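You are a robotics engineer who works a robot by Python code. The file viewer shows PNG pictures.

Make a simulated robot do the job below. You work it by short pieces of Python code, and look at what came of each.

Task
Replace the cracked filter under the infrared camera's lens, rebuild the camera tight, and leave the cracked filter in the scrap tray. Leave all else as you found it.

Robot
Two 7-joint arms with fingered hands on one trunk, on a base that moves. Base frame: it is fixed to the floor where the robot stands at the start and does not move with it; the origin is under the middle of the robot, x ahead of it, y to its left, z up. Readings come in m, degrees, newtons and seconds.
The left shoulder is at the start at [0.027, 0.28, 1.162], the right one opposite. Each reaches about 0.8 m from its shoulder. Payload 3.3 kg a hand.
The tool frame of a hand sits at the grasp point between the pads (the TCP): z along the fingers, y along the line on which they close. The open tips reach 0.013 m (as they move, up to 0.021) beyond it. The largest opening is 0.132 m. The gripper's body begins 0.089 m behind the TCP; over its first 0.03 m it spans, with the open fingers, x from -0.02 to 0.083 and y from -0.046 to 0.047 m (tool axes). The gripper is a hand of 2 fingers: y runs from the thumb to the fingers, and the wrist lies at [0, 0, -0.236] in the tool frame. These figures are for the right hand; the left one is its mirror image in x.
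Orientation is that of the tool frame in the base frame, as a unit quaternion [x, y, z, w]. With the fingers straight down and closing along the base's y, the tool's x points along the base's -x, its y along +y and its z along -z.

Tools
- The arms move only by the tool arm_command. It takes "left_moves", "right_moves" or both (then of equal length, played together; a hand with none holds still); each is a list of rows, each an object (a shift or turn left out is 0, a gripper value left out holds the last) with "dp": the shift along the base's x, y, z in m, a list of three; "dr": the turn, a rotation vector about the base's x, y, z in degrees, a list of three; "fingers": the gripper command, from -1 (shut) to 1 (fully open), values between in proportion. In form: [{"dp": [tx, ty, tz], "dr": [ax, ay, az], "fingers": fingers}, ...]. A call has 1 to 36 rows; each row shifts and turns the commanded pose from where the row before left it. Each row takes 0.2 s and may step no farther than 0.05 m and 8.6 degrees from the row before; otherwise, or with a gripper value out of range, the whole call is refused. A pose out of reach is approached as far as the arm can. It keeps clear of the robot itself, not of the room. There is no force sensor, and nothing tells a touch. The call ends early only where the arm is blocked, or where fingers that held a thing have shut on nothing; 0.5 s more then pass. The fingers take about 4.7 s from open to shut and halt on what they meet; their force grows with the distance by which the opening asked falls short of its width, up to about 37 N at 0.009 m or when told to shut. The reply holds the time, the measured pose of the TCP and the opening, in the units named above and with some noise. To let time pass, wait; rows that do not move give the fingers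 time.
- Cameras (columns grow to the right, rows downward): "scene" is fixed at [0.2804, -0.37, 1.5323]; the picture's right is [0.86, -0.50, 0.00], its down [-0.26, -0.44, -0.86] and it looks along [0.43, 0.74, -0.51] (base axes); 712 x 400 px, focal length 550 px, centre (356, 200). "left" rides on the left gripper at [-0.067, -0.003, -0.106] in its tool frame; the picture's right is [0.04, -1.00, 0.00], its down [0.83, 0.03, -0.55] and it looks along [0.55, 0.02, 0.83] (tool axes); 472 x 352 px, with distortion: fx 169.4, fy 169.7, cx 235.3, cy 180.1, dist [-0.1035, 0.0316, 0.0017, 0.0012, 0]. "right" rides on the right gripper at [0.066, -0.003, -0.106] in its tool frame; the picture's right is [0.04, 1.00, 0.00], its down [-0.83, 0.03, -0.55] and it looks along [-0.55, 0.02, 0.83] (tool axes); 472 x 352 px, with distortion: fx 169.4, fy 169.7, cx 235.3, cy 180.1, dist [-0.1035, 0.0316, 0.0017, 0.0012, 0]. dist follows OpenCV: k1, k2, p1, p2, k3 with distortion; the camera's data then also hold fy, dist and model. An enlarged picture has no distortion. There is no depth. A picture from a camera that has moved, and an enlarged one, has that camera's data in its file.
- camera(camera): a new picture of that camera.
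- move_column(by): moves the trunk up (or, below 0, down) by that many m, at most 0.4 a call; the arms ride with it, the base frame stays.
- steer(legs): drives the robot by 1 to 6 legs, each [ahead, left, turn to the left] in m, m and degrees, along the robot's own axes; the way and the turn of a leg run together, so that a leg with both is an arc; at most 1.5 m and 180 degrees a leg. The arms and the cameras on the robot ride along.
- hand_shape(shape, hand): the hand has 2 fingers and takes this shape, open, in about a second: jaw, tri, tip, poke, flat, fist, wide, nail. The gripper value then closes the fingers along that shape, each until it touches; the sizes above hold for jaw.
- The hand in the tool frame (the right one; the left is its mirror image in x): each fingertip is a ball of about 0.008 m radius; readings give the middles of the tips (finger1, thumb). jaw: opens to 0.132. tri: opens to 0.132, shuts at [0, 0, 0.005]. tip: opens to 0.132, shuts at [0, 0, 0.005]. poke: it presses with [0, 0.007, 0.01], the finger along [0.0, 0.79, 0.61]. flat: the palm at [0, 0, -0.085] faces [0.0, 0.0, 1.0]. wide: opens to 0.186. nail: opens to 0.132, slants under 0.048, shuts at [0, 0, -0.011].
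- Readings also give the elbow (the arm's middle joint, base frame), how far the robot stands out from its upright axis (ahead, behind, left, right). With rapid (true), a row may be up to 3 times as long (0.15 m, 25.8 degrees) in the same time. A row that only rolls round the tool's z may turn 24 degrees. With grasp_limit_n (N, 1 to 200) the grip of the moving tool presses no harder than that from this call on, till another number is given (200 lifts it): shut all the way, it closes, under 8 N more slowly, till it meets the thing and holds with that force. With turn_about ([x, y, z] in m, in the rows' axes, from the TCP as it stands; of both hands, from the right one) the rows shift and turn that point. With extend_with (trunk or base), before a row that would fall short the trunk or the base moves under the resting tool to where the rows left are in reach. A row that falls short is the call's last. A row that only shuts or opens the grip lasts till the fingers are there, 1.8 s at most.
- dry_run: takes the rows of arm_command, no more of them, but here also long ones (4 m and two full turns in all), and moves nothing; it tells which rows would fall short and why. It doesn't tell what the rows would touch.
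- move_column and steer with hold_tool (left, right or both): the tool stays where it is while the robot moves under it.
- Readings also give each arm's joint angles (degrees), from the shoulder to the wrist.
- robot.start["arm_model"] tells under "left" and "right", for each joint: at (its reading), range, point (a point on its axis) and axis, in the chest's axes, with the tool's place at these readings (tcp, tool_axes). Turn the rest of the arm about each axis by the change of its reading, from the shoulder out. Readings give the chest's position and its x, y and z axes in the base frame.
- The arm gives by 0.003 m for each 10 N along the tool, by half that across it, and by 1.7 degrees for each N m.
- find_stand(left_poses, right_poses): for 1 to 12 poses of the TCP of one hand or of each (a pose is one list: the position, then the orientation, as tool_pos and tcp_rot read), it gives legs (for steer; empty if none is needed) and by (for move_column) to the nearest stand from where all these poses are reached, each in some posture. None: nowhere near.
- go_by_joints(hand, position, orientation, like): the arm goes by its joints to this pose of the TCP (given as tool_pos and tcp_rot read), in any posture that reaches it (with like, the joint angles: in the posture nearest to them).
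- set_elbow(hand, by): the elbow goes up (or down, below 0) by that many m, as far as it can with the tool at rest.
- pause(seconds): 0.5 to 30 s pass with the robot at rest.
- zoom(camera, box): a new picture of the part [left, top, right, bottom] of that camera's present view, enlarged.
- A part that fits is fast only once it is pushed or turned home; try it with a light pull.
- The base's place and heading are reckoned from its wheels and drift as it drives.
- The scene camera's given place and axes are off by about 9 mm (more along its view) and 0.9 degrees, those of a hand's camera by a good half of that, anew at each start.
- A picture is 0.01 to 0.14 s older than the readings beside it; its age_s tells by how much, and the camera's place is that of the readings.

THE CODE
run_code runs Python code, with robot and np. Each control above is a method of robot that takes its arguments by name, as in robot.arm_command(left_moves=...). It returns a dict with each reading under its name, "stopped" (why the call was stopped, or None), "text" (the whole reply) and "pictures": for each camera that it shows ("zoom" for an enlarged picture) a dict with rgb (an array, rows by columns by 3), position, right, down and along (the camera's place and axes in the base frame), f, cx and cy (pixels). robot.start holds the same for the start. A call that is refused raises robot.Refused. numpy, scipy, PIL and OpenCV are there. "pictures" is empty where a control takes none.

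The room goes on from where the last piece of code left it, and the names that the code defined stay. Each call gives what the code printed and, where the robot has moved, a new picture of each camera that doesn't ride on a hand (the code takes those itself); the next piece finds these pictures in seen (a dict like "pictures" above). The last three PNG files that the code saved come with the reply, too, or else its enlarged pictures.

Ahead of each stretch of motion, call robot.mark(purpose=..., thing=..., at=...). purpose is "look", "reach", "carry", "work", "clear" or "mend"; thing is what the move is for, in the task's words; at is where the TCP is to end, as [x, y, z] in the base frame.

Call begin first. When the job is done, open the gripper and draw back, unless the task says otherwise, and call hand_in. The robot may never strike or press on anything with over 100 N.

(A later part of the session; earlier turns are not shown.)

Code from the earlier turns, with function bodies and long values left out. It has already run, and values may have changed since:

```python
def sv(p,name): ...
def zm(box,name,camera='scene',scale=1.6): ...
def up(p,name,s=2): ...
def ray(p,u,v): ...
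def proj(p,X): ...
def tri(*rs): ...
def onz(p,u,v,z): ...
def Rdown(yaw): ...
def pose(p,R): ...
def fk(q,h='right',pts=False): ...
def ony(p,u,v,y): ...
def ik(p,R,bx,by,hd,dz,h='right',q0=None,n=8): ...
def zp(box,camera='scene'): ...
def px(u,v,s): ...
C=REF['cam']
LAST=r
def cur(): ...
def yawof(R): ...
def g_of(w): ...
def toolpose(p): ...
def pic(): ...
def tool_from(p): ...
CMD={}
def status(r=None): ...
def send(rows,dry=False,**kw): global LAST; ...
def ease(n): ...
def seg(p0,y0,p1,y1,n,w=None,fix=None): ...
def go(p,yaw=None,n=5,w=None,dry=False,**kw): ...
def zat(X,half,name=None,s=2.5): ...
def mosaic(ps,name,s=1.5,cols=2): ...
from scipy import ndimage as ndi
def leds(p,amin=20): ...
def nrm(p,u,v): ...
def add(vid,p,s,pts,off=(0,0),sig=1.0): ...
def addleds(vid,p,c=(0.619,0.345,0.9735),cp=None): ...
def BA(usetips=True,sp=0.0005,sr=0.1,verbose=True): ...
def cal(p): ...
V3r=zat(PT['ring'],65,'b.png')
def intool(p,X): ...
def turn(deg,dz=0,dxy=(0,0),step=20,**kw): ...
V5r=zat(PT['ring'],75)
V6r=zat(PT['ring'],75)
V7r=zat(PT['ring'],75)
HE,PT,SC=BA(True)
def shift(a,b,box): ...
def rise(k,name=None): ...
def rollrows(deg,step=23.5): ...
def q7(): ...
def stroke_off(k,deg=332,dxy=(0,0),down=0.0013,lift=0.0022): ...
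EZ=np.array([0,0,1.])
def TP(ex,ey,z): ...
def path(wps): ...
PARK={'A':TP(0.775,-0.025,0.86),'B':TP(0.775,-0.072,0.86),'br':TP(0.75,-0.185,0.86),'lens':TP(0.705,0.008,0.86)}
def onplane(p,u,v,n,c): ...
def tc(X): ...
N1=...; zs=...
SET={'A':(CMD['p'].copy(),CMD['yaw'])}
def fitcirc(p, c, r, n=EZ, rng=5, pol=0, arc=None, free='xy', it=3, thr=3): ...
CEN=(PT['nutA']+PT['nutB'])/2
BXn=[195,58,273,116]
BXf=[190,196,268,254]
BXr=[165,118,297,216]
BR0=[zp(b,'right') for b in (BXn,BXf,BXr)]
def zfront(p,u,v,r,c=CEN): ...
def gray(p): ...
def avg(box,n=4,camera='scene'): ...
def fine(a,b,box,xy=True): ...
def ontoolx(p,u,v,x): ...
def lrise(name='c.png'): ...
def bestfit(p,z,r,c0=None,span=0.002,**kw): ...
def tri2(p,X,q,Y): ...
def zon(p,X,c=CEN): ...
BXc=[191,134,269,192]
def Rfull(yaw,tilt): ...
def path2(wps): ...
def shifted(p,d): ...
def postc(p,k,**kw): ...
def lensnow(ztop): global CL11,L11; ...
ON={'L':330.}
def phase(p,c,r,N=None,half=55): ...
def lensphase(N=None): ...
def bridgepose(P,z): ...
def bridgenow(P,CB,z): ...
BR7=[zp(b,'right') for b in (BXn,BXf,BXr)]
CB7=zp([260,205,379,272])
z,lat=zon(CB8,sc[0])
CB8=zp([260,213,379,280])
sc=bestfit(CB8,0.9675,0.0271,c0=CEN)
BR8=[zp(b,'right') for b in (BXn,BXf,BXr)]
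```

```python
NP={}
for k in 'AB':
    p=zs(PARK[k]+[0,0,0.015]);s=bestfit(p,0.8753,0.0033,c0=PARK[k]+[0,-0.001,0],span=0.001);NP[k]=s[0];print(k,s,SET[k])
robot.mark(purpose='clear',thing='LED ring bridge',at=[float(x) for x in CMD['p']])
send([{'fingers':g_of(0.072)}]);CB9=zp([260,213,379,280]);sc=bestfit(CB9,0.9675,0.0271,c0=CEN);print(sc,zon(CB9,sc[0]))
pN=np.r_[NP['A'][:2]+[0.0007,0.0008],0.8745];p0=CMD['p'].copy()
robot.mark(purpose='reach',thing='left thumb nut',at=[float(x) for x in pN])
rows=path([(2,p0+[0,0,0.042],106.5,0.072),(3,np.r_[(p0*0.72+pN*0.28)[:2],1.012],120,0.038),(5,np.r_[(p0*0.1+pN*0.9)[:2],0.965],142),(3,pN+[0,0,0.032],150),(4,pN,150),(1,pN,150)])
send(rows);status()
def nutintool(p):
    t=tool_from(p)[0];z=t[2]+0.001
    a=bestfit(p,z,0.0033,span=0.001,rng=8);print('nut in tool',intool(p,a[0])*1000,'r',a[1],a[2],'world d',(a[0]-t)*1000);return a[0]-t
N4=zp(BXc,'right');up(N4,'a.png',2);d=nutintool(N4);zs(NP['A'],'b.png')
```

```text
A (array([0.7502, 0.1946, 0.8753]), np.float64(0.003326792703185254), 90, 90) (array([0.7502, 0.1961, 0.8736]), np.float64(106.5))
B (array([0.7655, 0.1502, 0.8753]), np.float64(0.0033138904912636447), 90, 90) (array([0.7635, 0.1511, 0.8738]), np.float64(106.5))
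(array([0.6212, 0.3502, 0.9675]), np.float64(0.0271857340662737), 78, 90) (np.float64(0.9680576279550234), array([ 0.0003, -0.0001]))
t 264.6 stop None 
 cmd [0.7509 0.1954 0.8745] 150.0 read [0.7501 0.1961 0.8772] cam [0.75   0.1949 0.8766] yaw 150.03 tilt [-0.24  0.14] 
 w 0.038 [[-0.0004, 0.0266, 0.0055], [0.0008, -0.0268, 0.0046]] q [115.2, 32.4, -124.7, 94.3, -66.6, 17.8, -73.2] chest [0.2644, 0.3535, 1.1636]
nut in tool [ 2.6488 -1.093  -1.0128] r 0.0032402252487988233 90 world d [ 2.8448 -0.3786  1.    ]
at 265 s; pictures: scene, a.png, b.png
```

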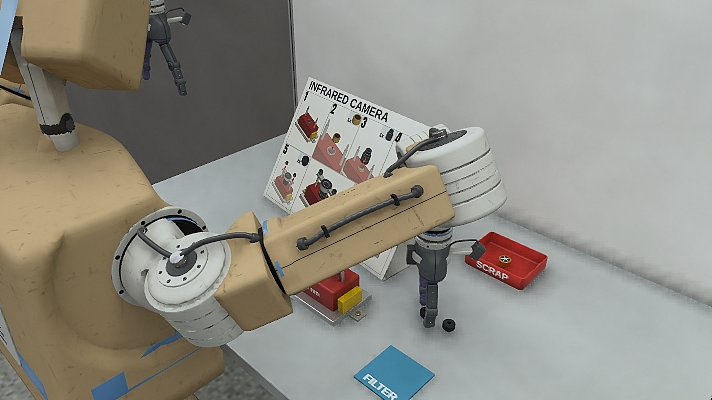

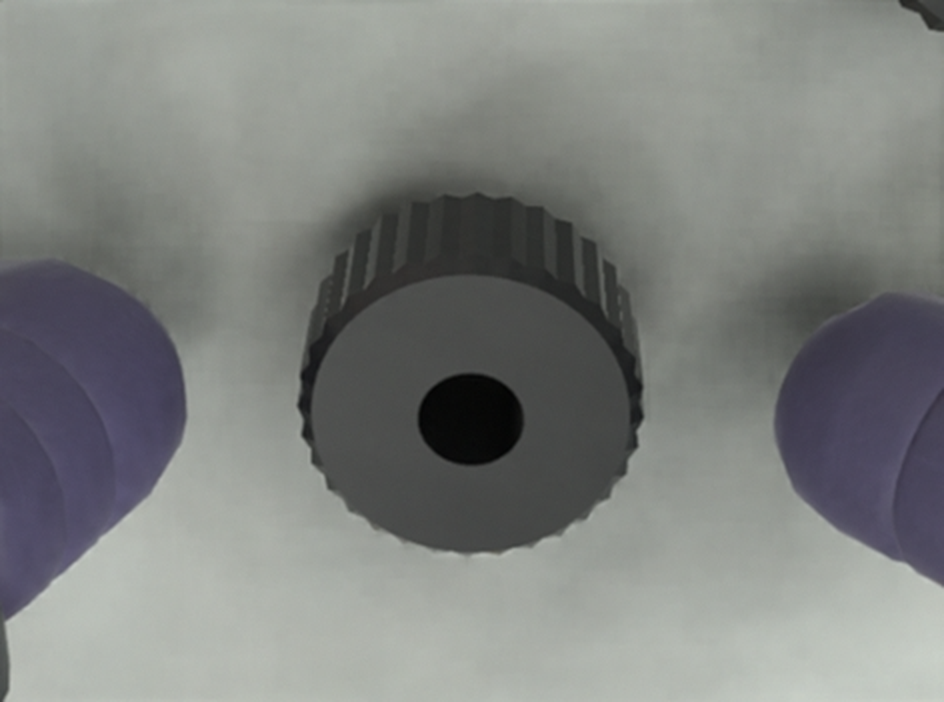

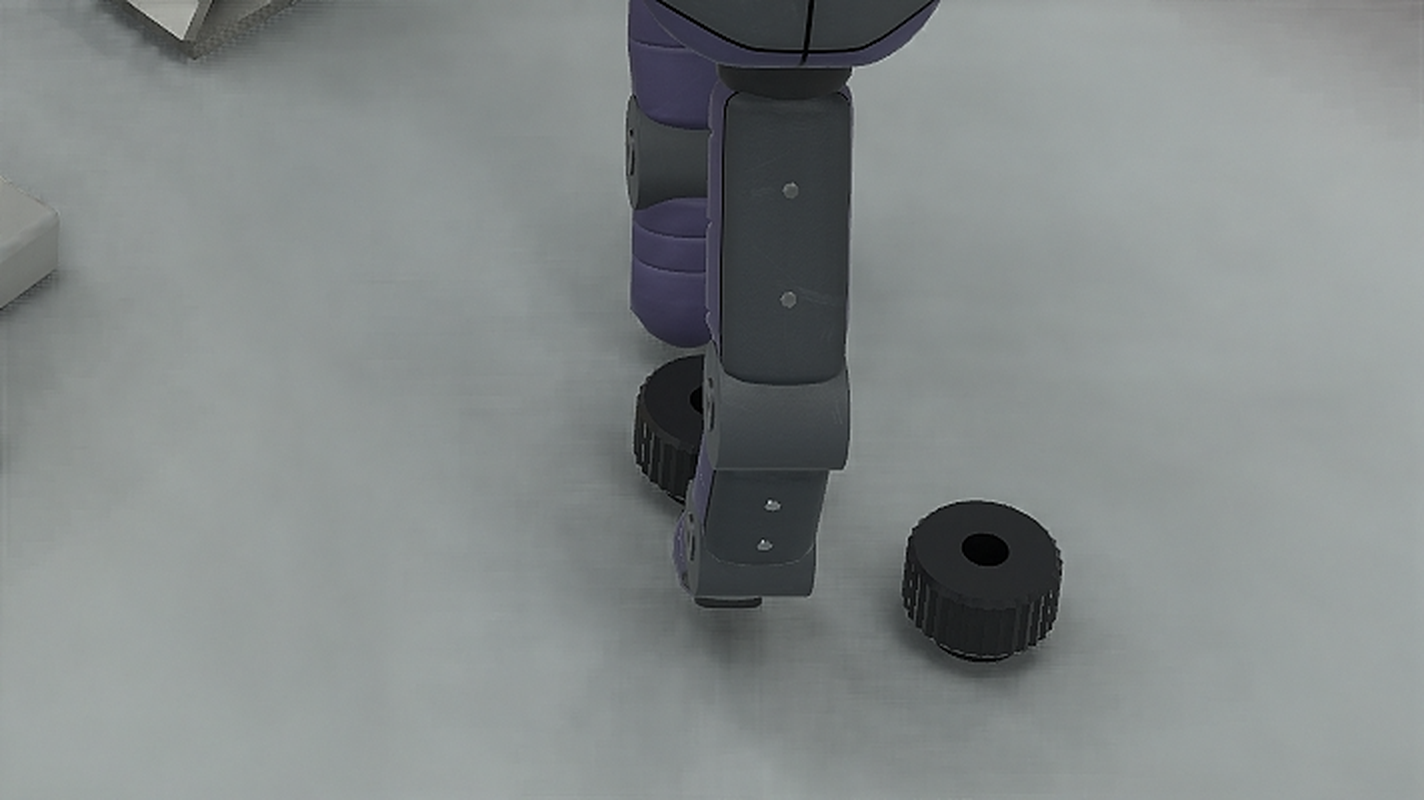

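```python
o=bestfit(N1,0.8859,0.0101,rng=4);RT=o[1];print('top face r',o)
def nutpose(p,show=True):
    t=tool_from(p)[0];z=t[2]+0.001;h=cal(p)['position'][2]
    a=bestfit(p,z,0.0033,span=0.001,rng=8)
    for i in range(2):
        o=fitcirc(cal(p),a[0],RT*a[1]/0.00331,rng=3,free='xyr');z=z+(h-z)*(1-RT/o[1])
        a=bestfit(p,z,0.0033,span=0.001,rng=8)
    if show: print('nut in tool',intool(p,a[0])*1000,'r',round(a[1],5),a[2],o[2],'world d',(a[0]-t)*1000)
    return a[0],a[0]-t
X,d=nutpose(N4)
dz=float(np.clip(d[2]-0.001,-0.003,0))
send([{'dp':[float(d[0]*0.7),float(d[1]*0.7),dz]},{'fingers':-1}],grasp_limit_n=18);status()
N5=zp(BXc,'right');nutpose(N5)
if 0.015<LAST['right_gripper_width']<0.023:
    p0=CMD['p'].copy();pA=np.array([0.6054,0.4038,0.997])
    robot.mark(purpose='carry',thing='left thumb nut',at=[0.6054,0.4038,0.985])
    rows=path([(3,p0+[0,0,0.04],170),(5,np.r_[(p0*0.8+pA*0.2)[:2],1.005],211),(7,np.r_[(p0*0.03+pA*0.97)[:2],1.025],268),(3,pA+[0,0,0.006],288),(2,pA,288),(2,pA,288)])
    send(rows);status()
    N6=zp(BXc,'right');N6r=zat(PT['ring'],65);nutpose(N6);mosaic([N5,N6,N6r],'a.png');CN6=zp([260,205,379,272]);up(CN6,'c.png')
```

```text
top face r (array([0.7502, 0.1944, 0.8859]), np.float64(0.009981305624395208), 68, 90)
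nut in tool [ 1.6685 -1.1028  0.716 ] r 0.00329 90 70 world d [ 1.9933  0.1236 -0.724 ]
t 266.2 stop None 
 cmd [0.7523 0.1955 0.8728] 150.0 read [0.7512 0.1958 0.8743] cam [0.7516 0.1956 0.8731] yaw 150.08 tilt [-0.3   0.15] 
 w 0.0181 [[-0.0004, 0.0163, 0.0051], [0.0003, -0.0151, 0.0045]] q [114.7, 32.3, -124.8, 93.6, -66.4, 17.7, -73.5] chest [0.2645, 0.3535, 1.1636]
nut in tool [ 0.9517  0.4555 -2.9201] r 0.00329 90 70 world d [ 0.6127 -0.8771  2.9147]
t 271.3 stop None 
 cmd [0.6054 0.4038 0.997 ] 288.0 read [0.6035 0.4046 0.9979] cam [0.6054 0.4048 0.9963] yaw -72.07 tilt [ 0.02 -0.13] 
 w 0.0181 [[-0.0004, 0.0163, 0.0051], [0.0003, -0.0151, 0.0045]] q [136.8, -2.8, -117.2, 97.0, -54.7, 40.7, -168.8] chest [0.2624, 0.3544, 1.1621]
nut in tool [ 1.1658  0.5524 -3.3291] r 0.00328 90 65 world d [0.1653 1.2866 3.3263]
at 271 s; pictures: scene, a.png, c.png
```

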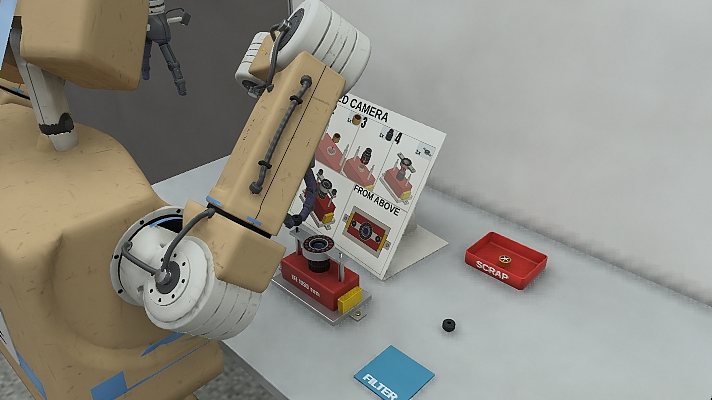

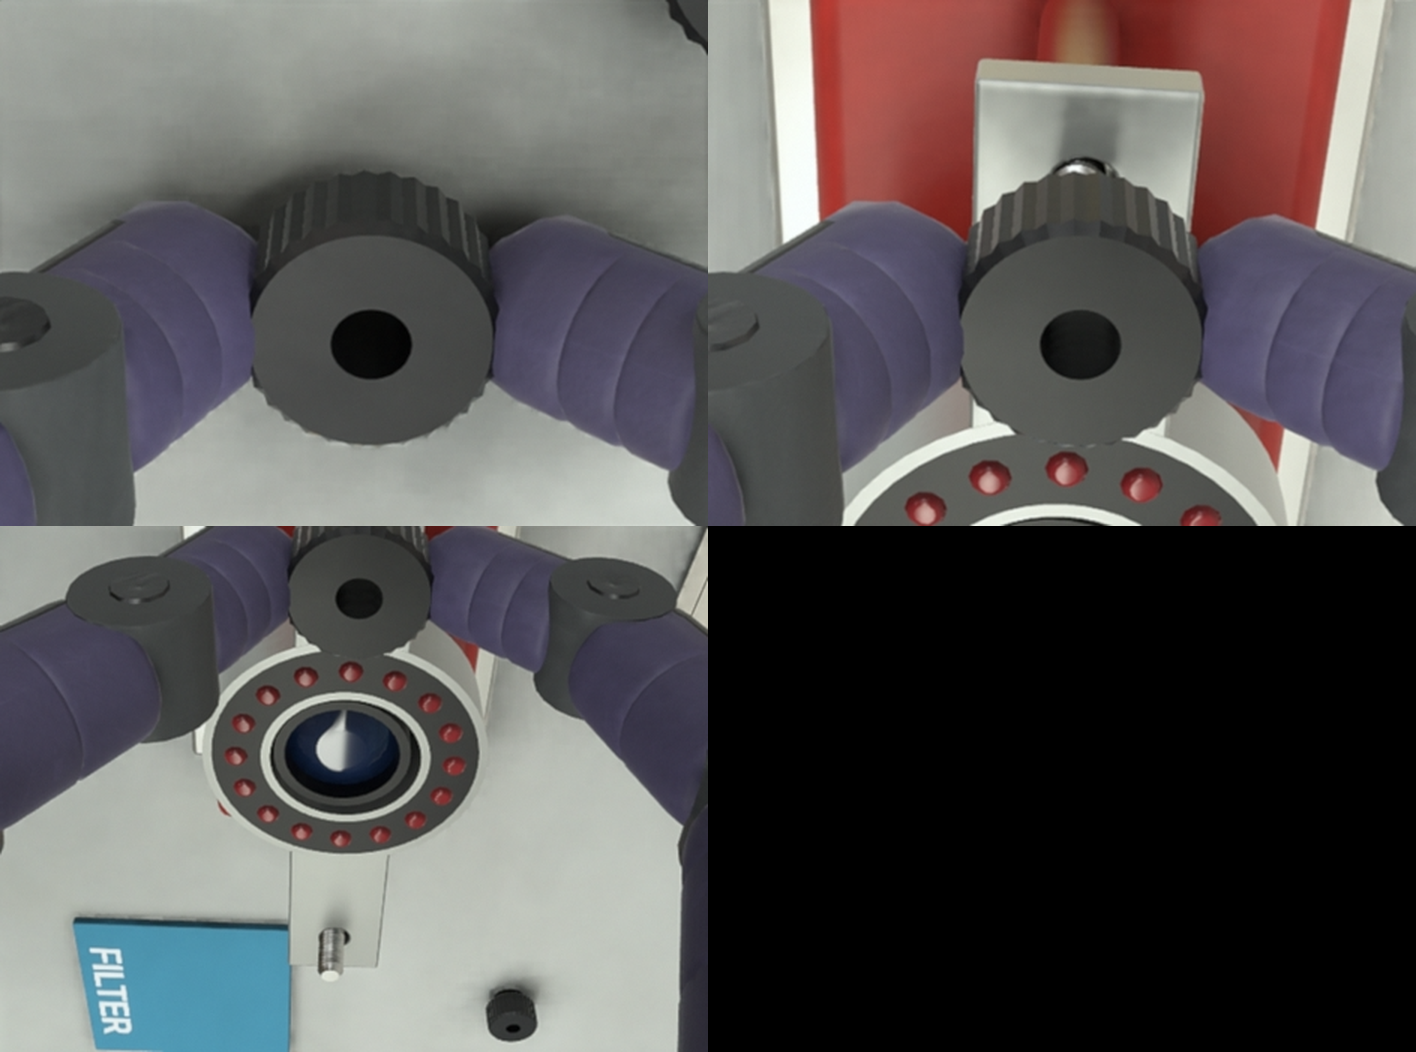

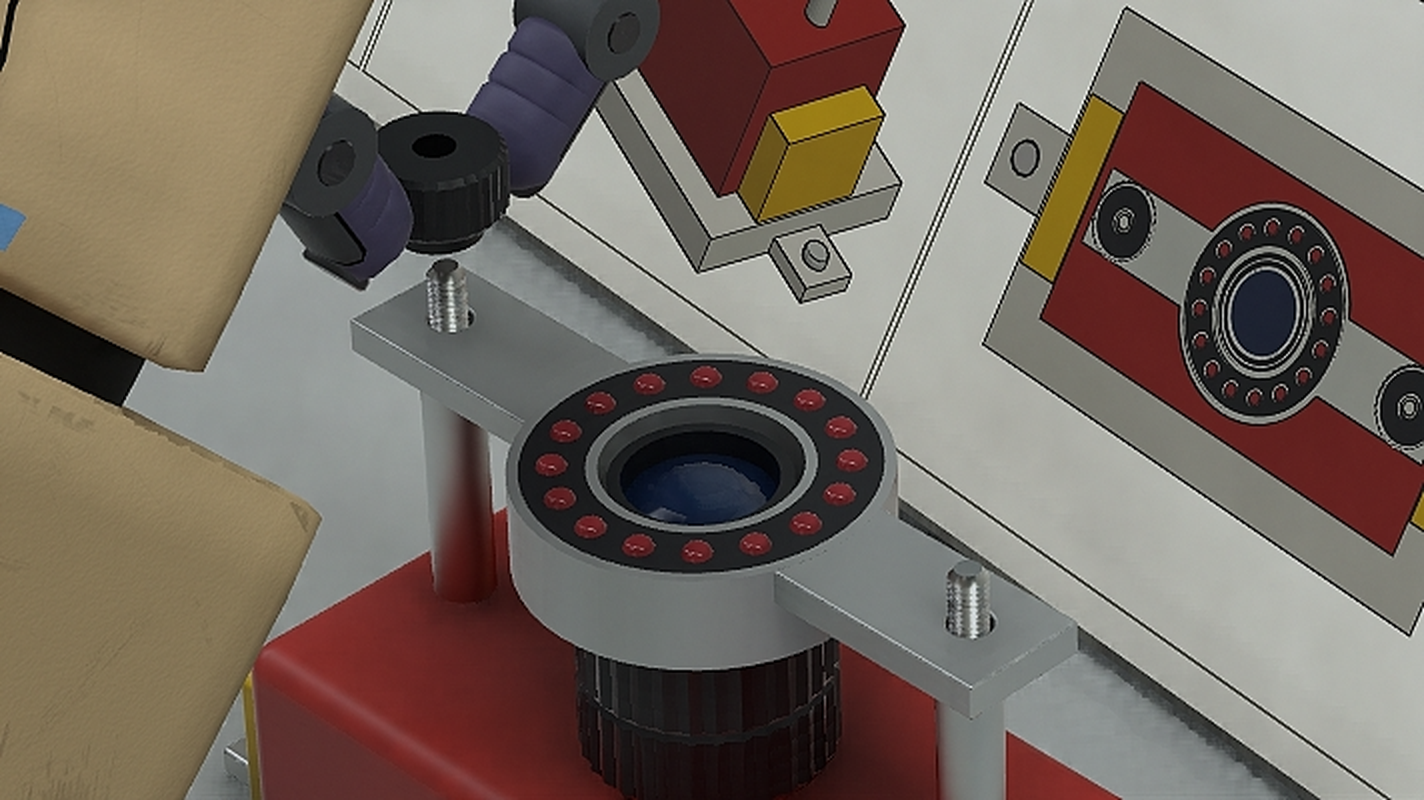

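```python
def nutnow(k):
    global N6,N6r,CN6
    N6=zp(BXc,'right');N6r=zat(PT['ring'],60);CN6=zp([260,205,379,272])
    dd=np.zeros(3)
    for i in range(2):
        o=bestfit(shifted(N6r,dd),0.9675,0.0271,c0=CEN);h=cal(shifted(N6r,dd))['position'][2]-0.9675;dd[2]-=h*(1-0.02712/o[1])
    l=bestfit(shifted(N6r,dd),0.9656,0.0119,c0=CEN);dd[:2]=(CEN-l[0])[:2];print('reg',dd*1000,o[2],l[2],l[1])
    X,d=nutpose(N6);X=X+dd;print('hand only',X,(X-PT['nut'+k])*1000)
    s=bestfit(CN6,X[2],0.0033,c0=X,span=0.001,rng=4)
    if s is not None and s[2]>50:
        X,e=tri2(shifted(N6,dd),X,CN6,s[0]);print('both',X,e[0],(X-PT['nut'+k])*1000,s[2])
    mosaic([N6,N6r],'a.png');up(CN6,'c.png');return X-PT['nut'+k]
e=nutnow('A')
o=bestfit(V3r,0.9675,0.0271,c0=CEN);print(o);print(bestfit(V7r,0.9675,0.0271,c0=CEN),bestfit(V5r,0.9675,0.0271,c0=CEN),bestfit(V6r,0.9675,0.0271,c0=CEN))
```

```text
reg [-0.7469 -0.7003  0.2438] 82 89 0.011846469495245204
nut in tool [ 1.2314  0.5514 -3.4482] r 0.00328 90 66 world d [0.1442 1.349  3.4452]
hand only [0.6048 0.4055 1.    ] [ 0.2296  2.0374 17.6651]
both [0.6048 0.4047 0.9985] 0.00022594970912376148 [ 0.2913  1.2744 16.1725] 90
(array([0.6207, 0.3491, 0.9675]), np.float64(0.027242781311324286), 85, 90)
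(array([0.6204, 0.3493, 0.9675]), np.float64(0.02709223465724308), 90, 90) (array([0.6201, 0.3492, 0.9675]), np.float64(0.027047593051601364), 89, 90) (array([0.6205, 0.3498, 0.9675]), np.float64(0.027256268256569394), 90, 90)
at 271 s; pictures: a.png, c.png
```

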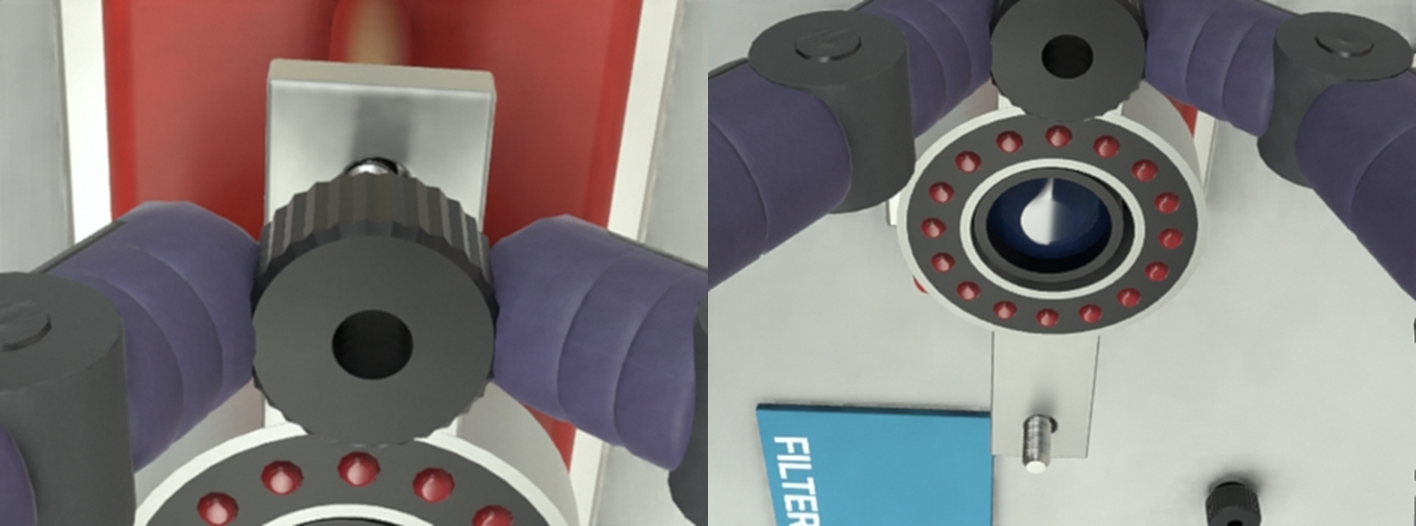

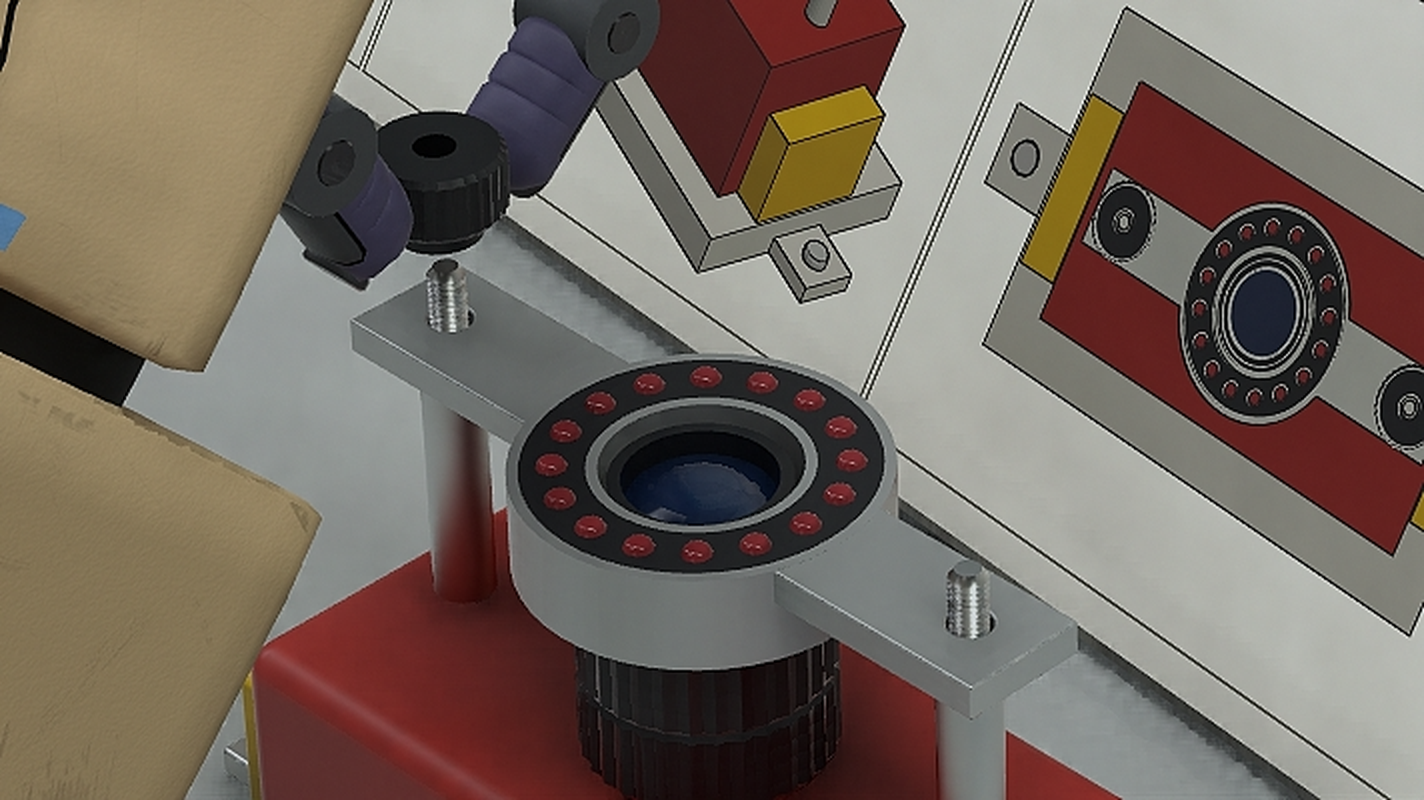

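```python
send(seg(CMD['p'],0,CMD['p']+[-0.0002,-0.0009,-0.0035],0,2)+[{}]);status();e=nutnow('A')
if np.linalg.norm(e[:2])<0.0008:
    go(CMD['p']+[-e[0]*0.5,-e[1]*0.5,0.0025-e[2]],n=6);status();e=nutnow('A');rise('A')
```

```text
t 272.0 stop None 
 cmd [0.6052 0.4029 0.9935] 288.0 read [0.6034 0.4024 0.9944] cam [0.6045 0.4035 0.9941] yaw -72.04 tilt [ 0.   -0.16] 
 w 0.0181 [[-0.0004, 0.0163, 0.0051], [0.0003, -0.0151, 0.0045]] q [136.5, -2.5, -117.2, 97.5, -54.6, 40.1, -168.6] chest [0.2625, 0.3543, 1.1621]
reg [ 0.0897 -1.0595 -0.6969] 85 87 0.011847292001489956
nut in tool [ 1.2308  0.5522 -3.4443] r 0.00328 90 65 world d [0.1456 1.3506 3.4406]
hand only [0.6047 0.4038 0.9968] [ 0.163   0.3338 14.4458]
both [0.6049 0.4029 0.9952] 9.665523796047343e-05 [ 0.3737 -0.5363 12.8461] 90
t 273.5 stop None 
 cmd [0.605  0.4032 0.9832] 288.0 read [0.6048 0.4034 0.9855] cam [0.604  0.4037 0.9833] yaw -71.98 tilt [ 0.12 -0.09] 
 w 0.0182 [[-0.0003, 0.0159, 0.0048], [0.0003, -0.0151, 0.0045]] q [135.2, -2.8, -117.6, 97.9, -54.1, 38.6, -168.2] chest [0.262, 0.3542, 1.1621]
reg [ 0.4783 -0.7262  0.7254] 90 89 0.011872578706766617
nut in tool [ 1.0327  0.3717 -3.701 ] r 0.00329 90 73 world d [0.0262 1.1028 3.6994]
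hand only [0.6045 0.4041 0.9878] [-0.0832  0.6726  5.4008]
both [0.6047 0.4034 0.9864] 8.504948376175863e-05 [ 0.0961 -0.0703  4.0389] 88
nut A rise mm 4.02 du -0.75 match 0.99
at 273 s; pictures: scene, a.png, c.png
```

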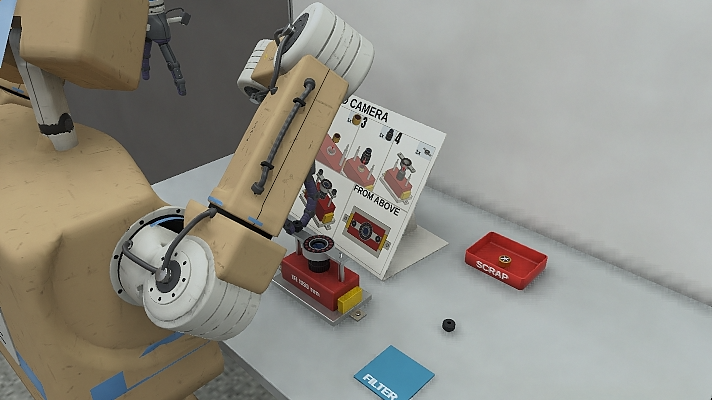

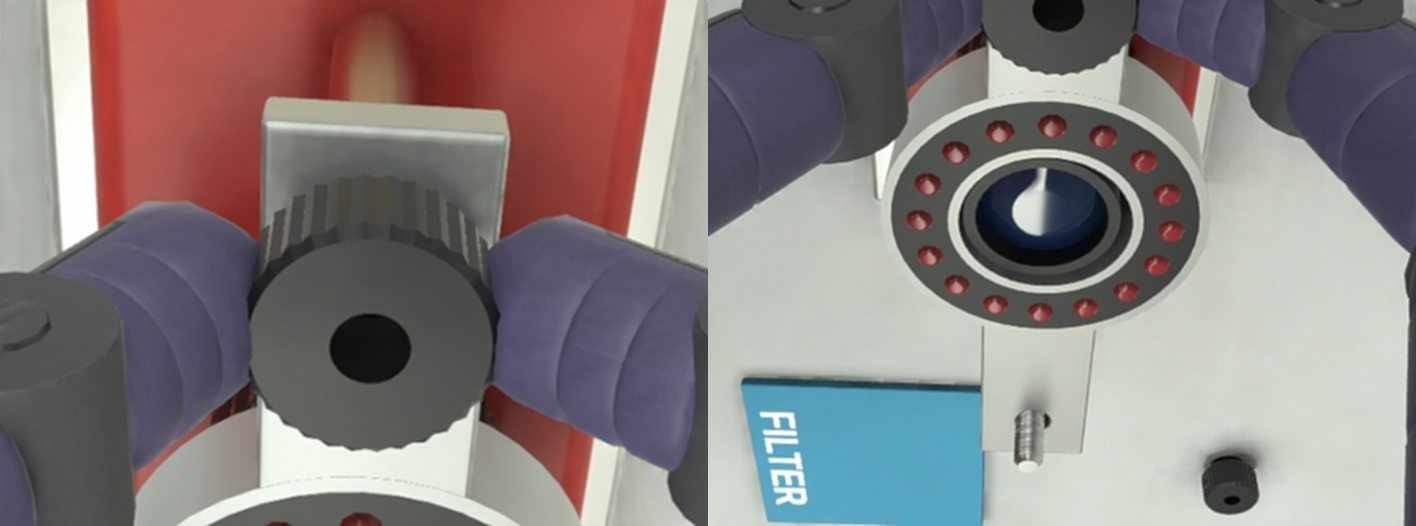

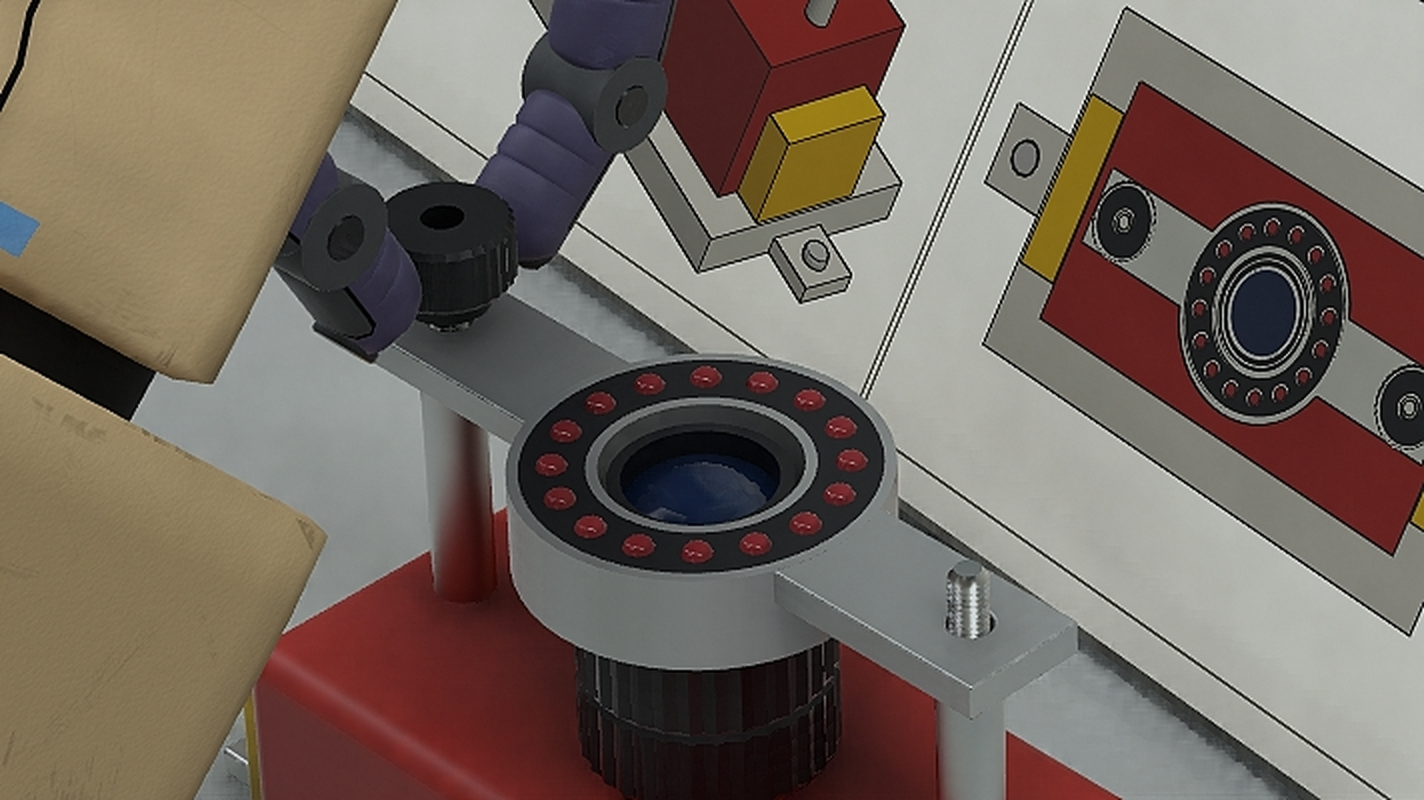

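```python
robot.mark(purpose='work',thing='left thumb nut',at=[0.6053,0.4037,0.981])
def screw_on(k,dxy,deg,h0):
    ON[k]=0
    for i in range(4):
        first=[{'dr':[0,0,-8],'dp':[dxy[0],dxy[1],-0.0004]}] if i==0 else [{'fingers':-1},{'dr':[0,0,-8],'dp':[0,0,-0.0009]}]
        ON[k]+=deg;ex=h0-ON[k]/360
        dz=(0.9824+ex/1000-0.0012)-(CMD['p'][2]+first[-1]['dp'][2])
        back=([{'dr':[0,0,8],'dp':[0,0,float(dz)]}]+rollrows(deg-8)) if abs(dz)>0.0002 else rollrows(deg)
        send(first+rollrows(-(deg-8))+[{'fingers':g_of(0.034)}]+back,grasp_limit_n=20);status();h=rise(k,'c.png');print('expected',round(ex,2))
        if abs(h-ex)>0.22 or LAST['stopped']: return False
    return True
ok=screw_on('A',(0.0003,0.0005),332,4.02)
N7=zp(BXc,'right');up(N7,'a.png',2);a=bestfit(N7,0.9827,0.0033,span=0.001,rng=8);print(a,intool(N7,a[0]),a[0]-tool_from(N7)[0])
```

```text
t 280.6 stop None 
 cmd [0.6053 0.4037 0.9843] 288.0 read [0.6053 0.4031 0.985 ] cam [0.6062 0.4031 0.9844] yaw -71.78 tilt [-0.19 -0.33] 
 w 0.034 [[0.0003, 0.0247, 0.0054], [0.0004, -0.0261, 0.0055]] q [146.1, -9.2, -134.3, 100.6, -27.4, 44.0, -157.6] chest [0.2623, 0.3544, 1.1623]
nut A rise mm 3.10 du -0.5 match 0.97
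expected 3.1
t 289.1 stop None 
 cmd [0.6053 0.4037 0.9834] 288.0 read [0.6046 0.4037 0.9837] cam [0.6051 0.4045 0.9829] yaw -71.81 tilt [-0.16  0.05] 
 w 0.0347 [[-0.0005, 0.0245, 0.0048], [-0.0002, -0.0258, 0.004]] q [144.7, -7.8, -132.0, 100.5, -31.1, 43.3, -159.1] chest [0.2622, 0.3543, 1.1618]
nut A rise mm 2.19 du -0.25 match 0.99
expected 2.18
t 297.6 stop None 
 cmd [0.6053 0.4037 0.9825] 288.0 read [0.6046 0.4032 0.984 ] cam [0.6046 0.4027 0.9822] yaw -71.84 tilt [ 0.12 -0.32] 
 w 0.0332 [[-0.0005, 0.0245, 0.0048], [-0.0004, -0.0256, 0.0056]] q [145.4, -8.8, -133.3, 100.6, -29.2, 43.4, -158.2] chest [0.2618, 0.3544, 1.1621]
nut A rise mm 1.28 du -0.25 match 0.97
expected 1.25
t 306.1 stop None 
 cmd [0.6053 0.4037 0.9816] 288.0 read [0.6048 0.4025 0.9817] cam [0.605  0.4048 0.981 ] yaw -71.47 tilt [ 0.08 -0.06] 
 w 0.0349 [[-0.0005, 0.0245, 0.0048], [-0.0004, -0.0263, 0.0053]] q [144.8, -8.1, -132.4, 101.0, -30.4, 42.6, -158.9] chest [0.2618, 0.3544, 1.1623]
nut A rise mm 0.37 du 0.0 match 0.99
expected 0.33
(array([0.6048, 0.4054, 0.9827]), np.float64(0.003357537999800975), 88, 90) [ 0.0006 -0.     -0.0017] [-0.0002  0.0005  0.0017]
at 306 s; pictures: scene, c.png, a.png
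```

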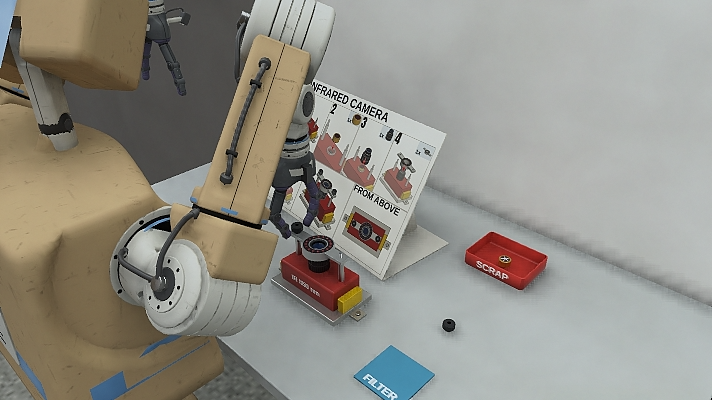

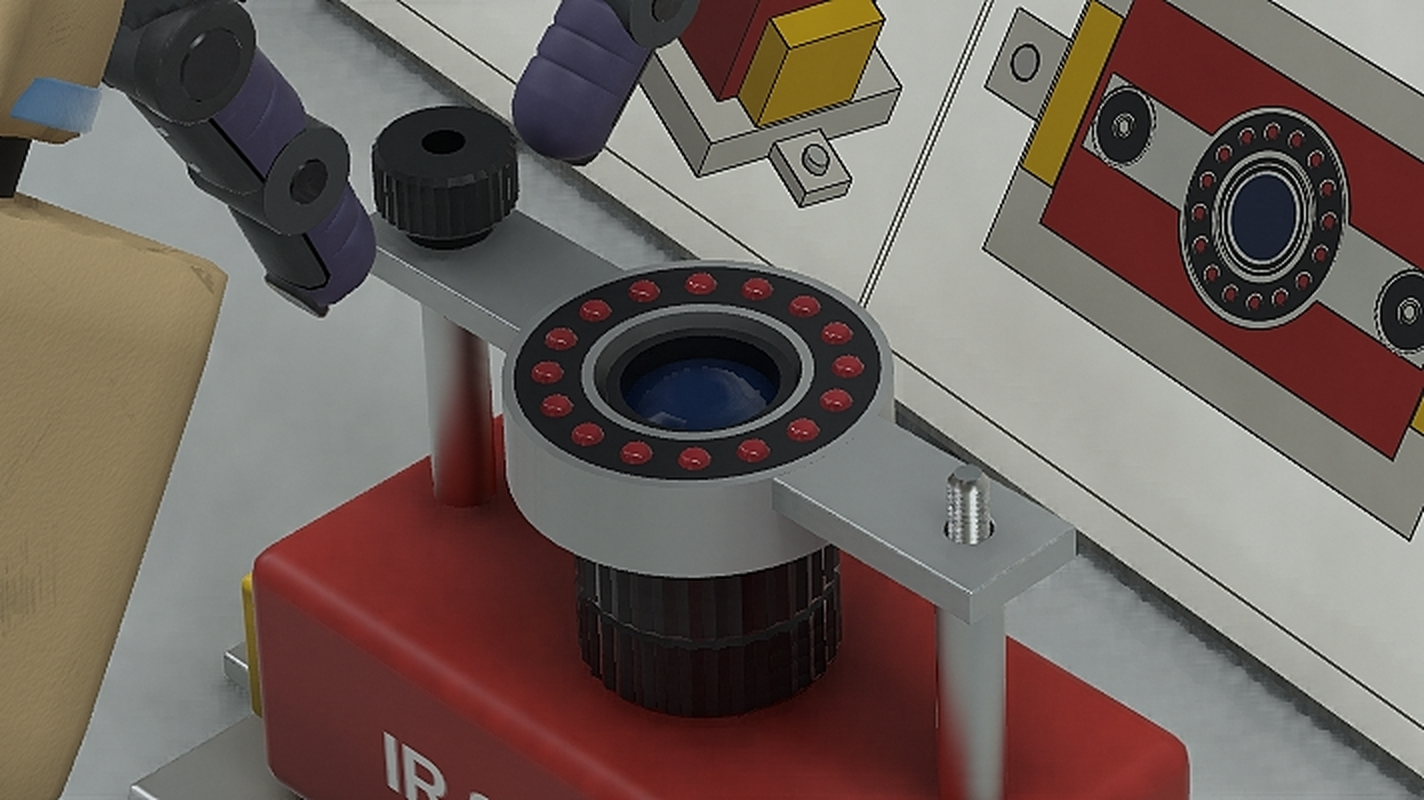

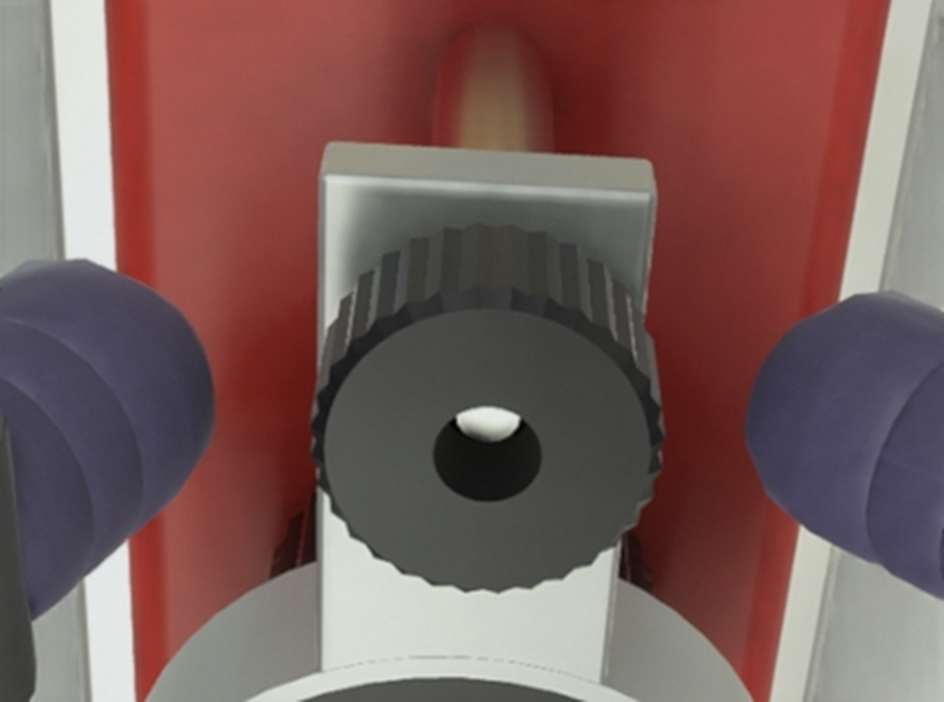

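```python
KN=[]
def nutphase(N=None,p=None):
    p=p or zp(BXc,'right');KN.append(p);a=bestfit(p,0.9824,0.0033,span=0.0015,rng=8);sc=a[1]/0.00331
    pc=cal(p);t,R=tool_from(p);x=R.as_matrix()[:,0];a0=np.arctan2(-x[1],-x[0]);an=np.radians(np.arange(-55,55,0.25));g=gray(p);I=0
    for rr in (0.0106,0.0108,0.011):
        q=proj(pc,a[0]-EZ*0.001+rr*sc*np.stack([np.cos(an+a0),np.sin(an+a0),0*an],1));I=I+ndi.map_coordinates(g,[q[:,1],q[:,0]],order=1)
    I=(I-ndi.gaussian_filter1d(I,25))*np.hanning(len(an));Ns=[N] if N else range(20,50);F={n:np.sum(I*np.exp(-1j*n*an)) for n in Ns};n=max(F,key=lambda k:abs(F[k]))
    ph=-np.degrees(np.angle(F[n]))/n;yw=yawof(R)
    print('teeth',n,'phase in hand %.2f'%ph,'in room %.2f'%((ph+yw)%(360/n)),'amp %.1f'%(abs(F[n])/len(an)),'lag %.2f'%((yw-CMD['yaw']+180)%360-180),'off',intool(p,a[0])[:2]*1000);return n,ph
NT,_=nutphase()
send([{'fingers':-1},{'dr':[0,0,-8],'dp':[0,0,-0.0002]}]+rollrows(-82,21),grasp_limit_n=30);status();nutphase(NT)
send(rollrows(-43,11));status();nutphase(NT)
send(rollrows(-4,11));status();nutphase(NT);rise('A','c.png')
mosaic(KN,'a.png')
```

```text
teeth 32 phase in hand -0.41 in room 6.87 amp 25.2 lag 0.53 off [ 0.3938 -0.0105]
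t 308.6 stop None 
 cmd [0.6053 0.4037 0.9814] 198.0 read [0.6045 0.4039 0.9816] cam [0.6057 0.404  0.9804] yaw -162.30 tilt [-0.23  0.19] 
 w 0.0173 [[-0.0002, 0.016, 0.0036], [-0.0002, -0.0151, 0.0035]] q [135.3, -2.8, -118.6, 98.3, -52.6, 38.4, -77.4] chest [0.2619, 0.3548, 1.1622]
teeth 32 phase in hand -0.14 in room 6.31 amp 15.0 lag -0.30 off [0.2825 0.2783]
t 309.7 stop None 
 cmd [0.6053 0.4037 0.9814] 155.0 read [0.6048 0.4038 0.9813] cam [0.6042 0.4033 0.9795] yaw 154.85 tilt [-0.06  0.37] 
 w 0.0174 [[-0.0002, 0.016, 0.0036], [-0.0002, -0.0151, 0.0035]] q [130.7, -1.0, -111.9, 97.2, -61.9, 35.2, -37.9] chest [0.2625, 0.3545, 1.163]
teeth 32 phase in hand 0.73 in room 9.34 amp 10.1 lag -0.15 off [0.8476 0.144 ]
t 310.2 stop None 
 cmd [0.6053 0.4037 0.9814] 151.0 read [0.6048 0.4039 0.9814] cam [0.604  0.4034 0.9816] yaw 151.11 tilt [0.   0.34] 
 w 0.0174 [[-0.0002, 0.016, 0.0036], [-0.0002, -0.0151, 0.0035]] q [130.3, -1.1, -111.4, 97.0, -62.7, 35.0, -34.4] chest [0.2626, 0.3543, 1.1629]
teeth 32 phase in hand 0.93 in room 5.79 amp 10.9 lag 0.11 off [-0.2447  0.2221]
nut A rise mm 3.19 du 0.25 match 0.42
at 310 s; pictures: scene, c.png, a.png
```

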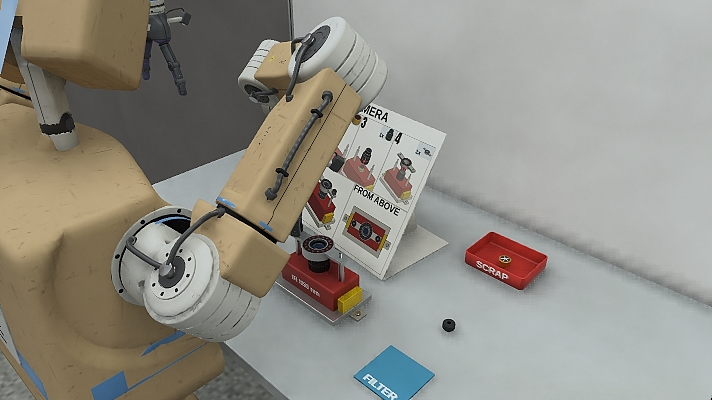

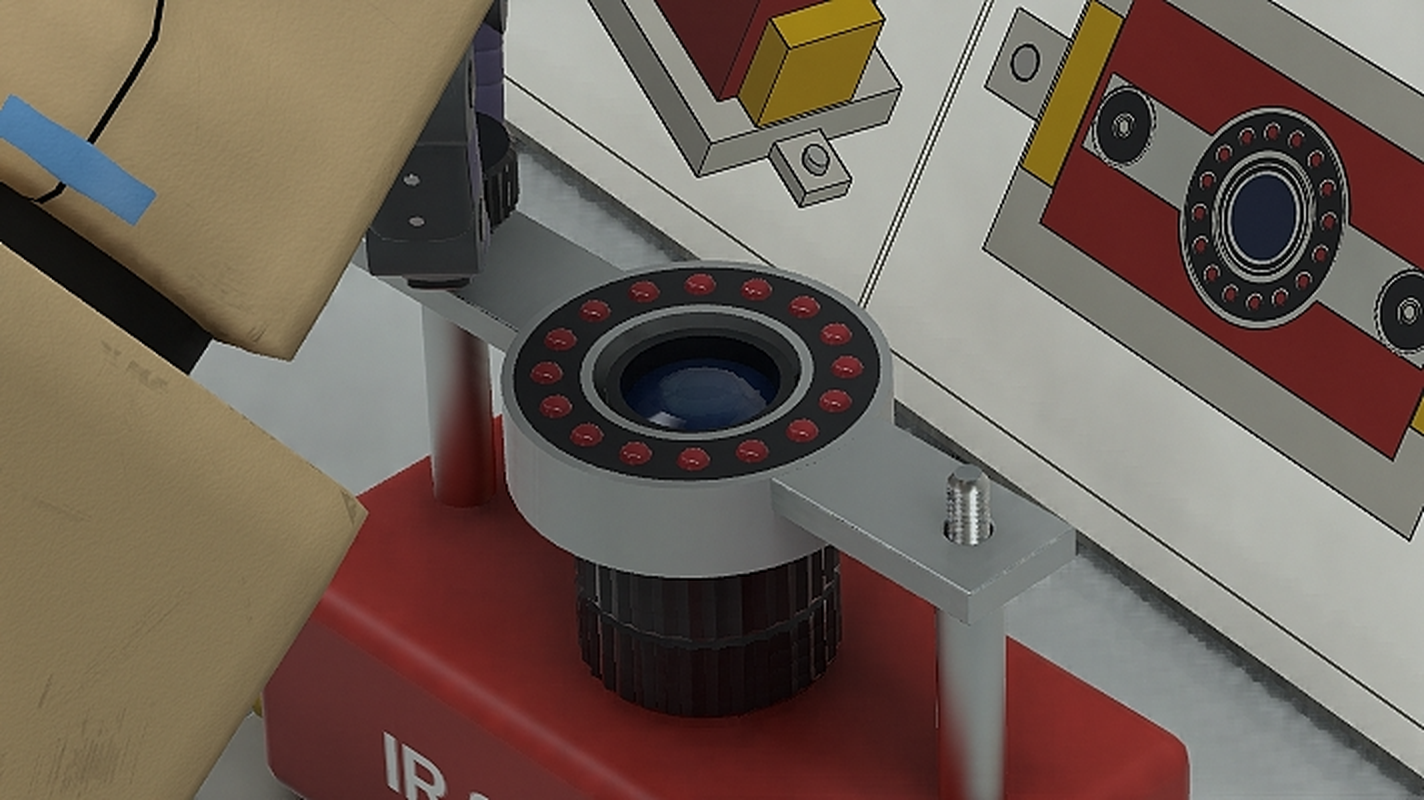

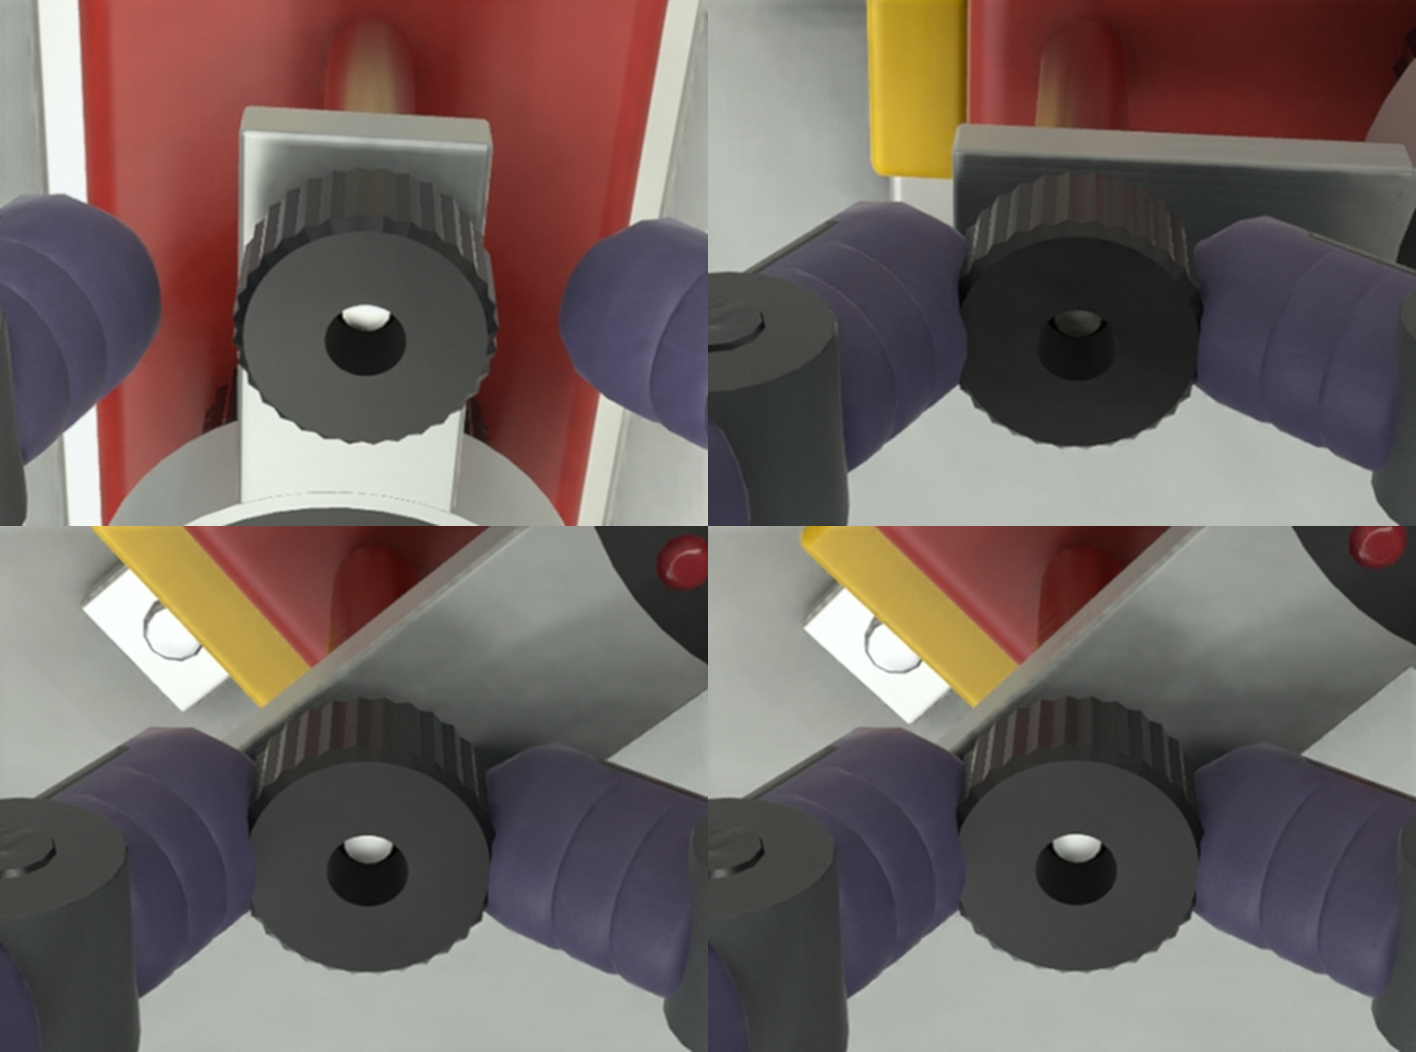

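```python
def tighten(k,ph,maxn=6,step=8):
    for i in range(maxn):
        send([{'dr':[0,0,-step]}]);_,p2=nutphase(NT);slip=(p2-ph+1.5)%(360/NT)-1.5;ph=p2;print('   slip %.1f'%slip,'yaw',CMD['yaw'])
        if slip>step*0.7: break
    return ph
KN=[];ph=tighten('A',0.93);status();mosaic(KN[-4:],'a.png')
```

```text
teeth 32 phase in hand 1.24 in room 9.63 amp 9.4 lag 0.39 off [-0.0717  0.2829]
   slip 0.3 yaw 142.99999999999983
teeth 32 phase in hand 2.17 in room 2.28 amp 10.9 lag 0.10 off [0.6252 0.1296]
   slip 0.9 yaw 134.99999999999983
teeth 32 phase in hand 3.31 in room 6.81 amp 10.0 lag 0.25 off [1.1462 0.1016]
   slip 1.1 yaw 126.99999999999983
teeth 32 phase in hand 2.95 in room 9.76 amp 10.6 lag 0.31 off [0.9484 0.0433]
   slip -0.4 yaw 118.99999999999983
teeth 32 phase in hand 3.93 in room 2.94 amp 9.2 lag 0.51 off [0.3597 0.102 ]
   slip 1.0 yaw 110.99999999999983
teeth 32 phase in hand 5.12 in room 7.42 amp 10.5 lag 0.55 off [0.7284 0.1643]
   slip 1.2 yaw 102.99999999999983
t 313.5 stop None 
 cmd [0.6053 0.4037 0.9814] 103.0 read [0.6048 0.4043 0.9809] cam [0.605  0.4034 0.9803] yaw 103.55 tilt [0.29 0.06] 
 w 0.0174 [[-0.0002, 0.016, 0.0036], [-0.0002, -0.0151, 0.0035]] q [126.5, -0.5, -105.9, 95.3, -70.5, 32.3, 10.3] chest [0.2635, 0.3536, 1.1614]
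at 313 s; pictures: scene, a.png
```

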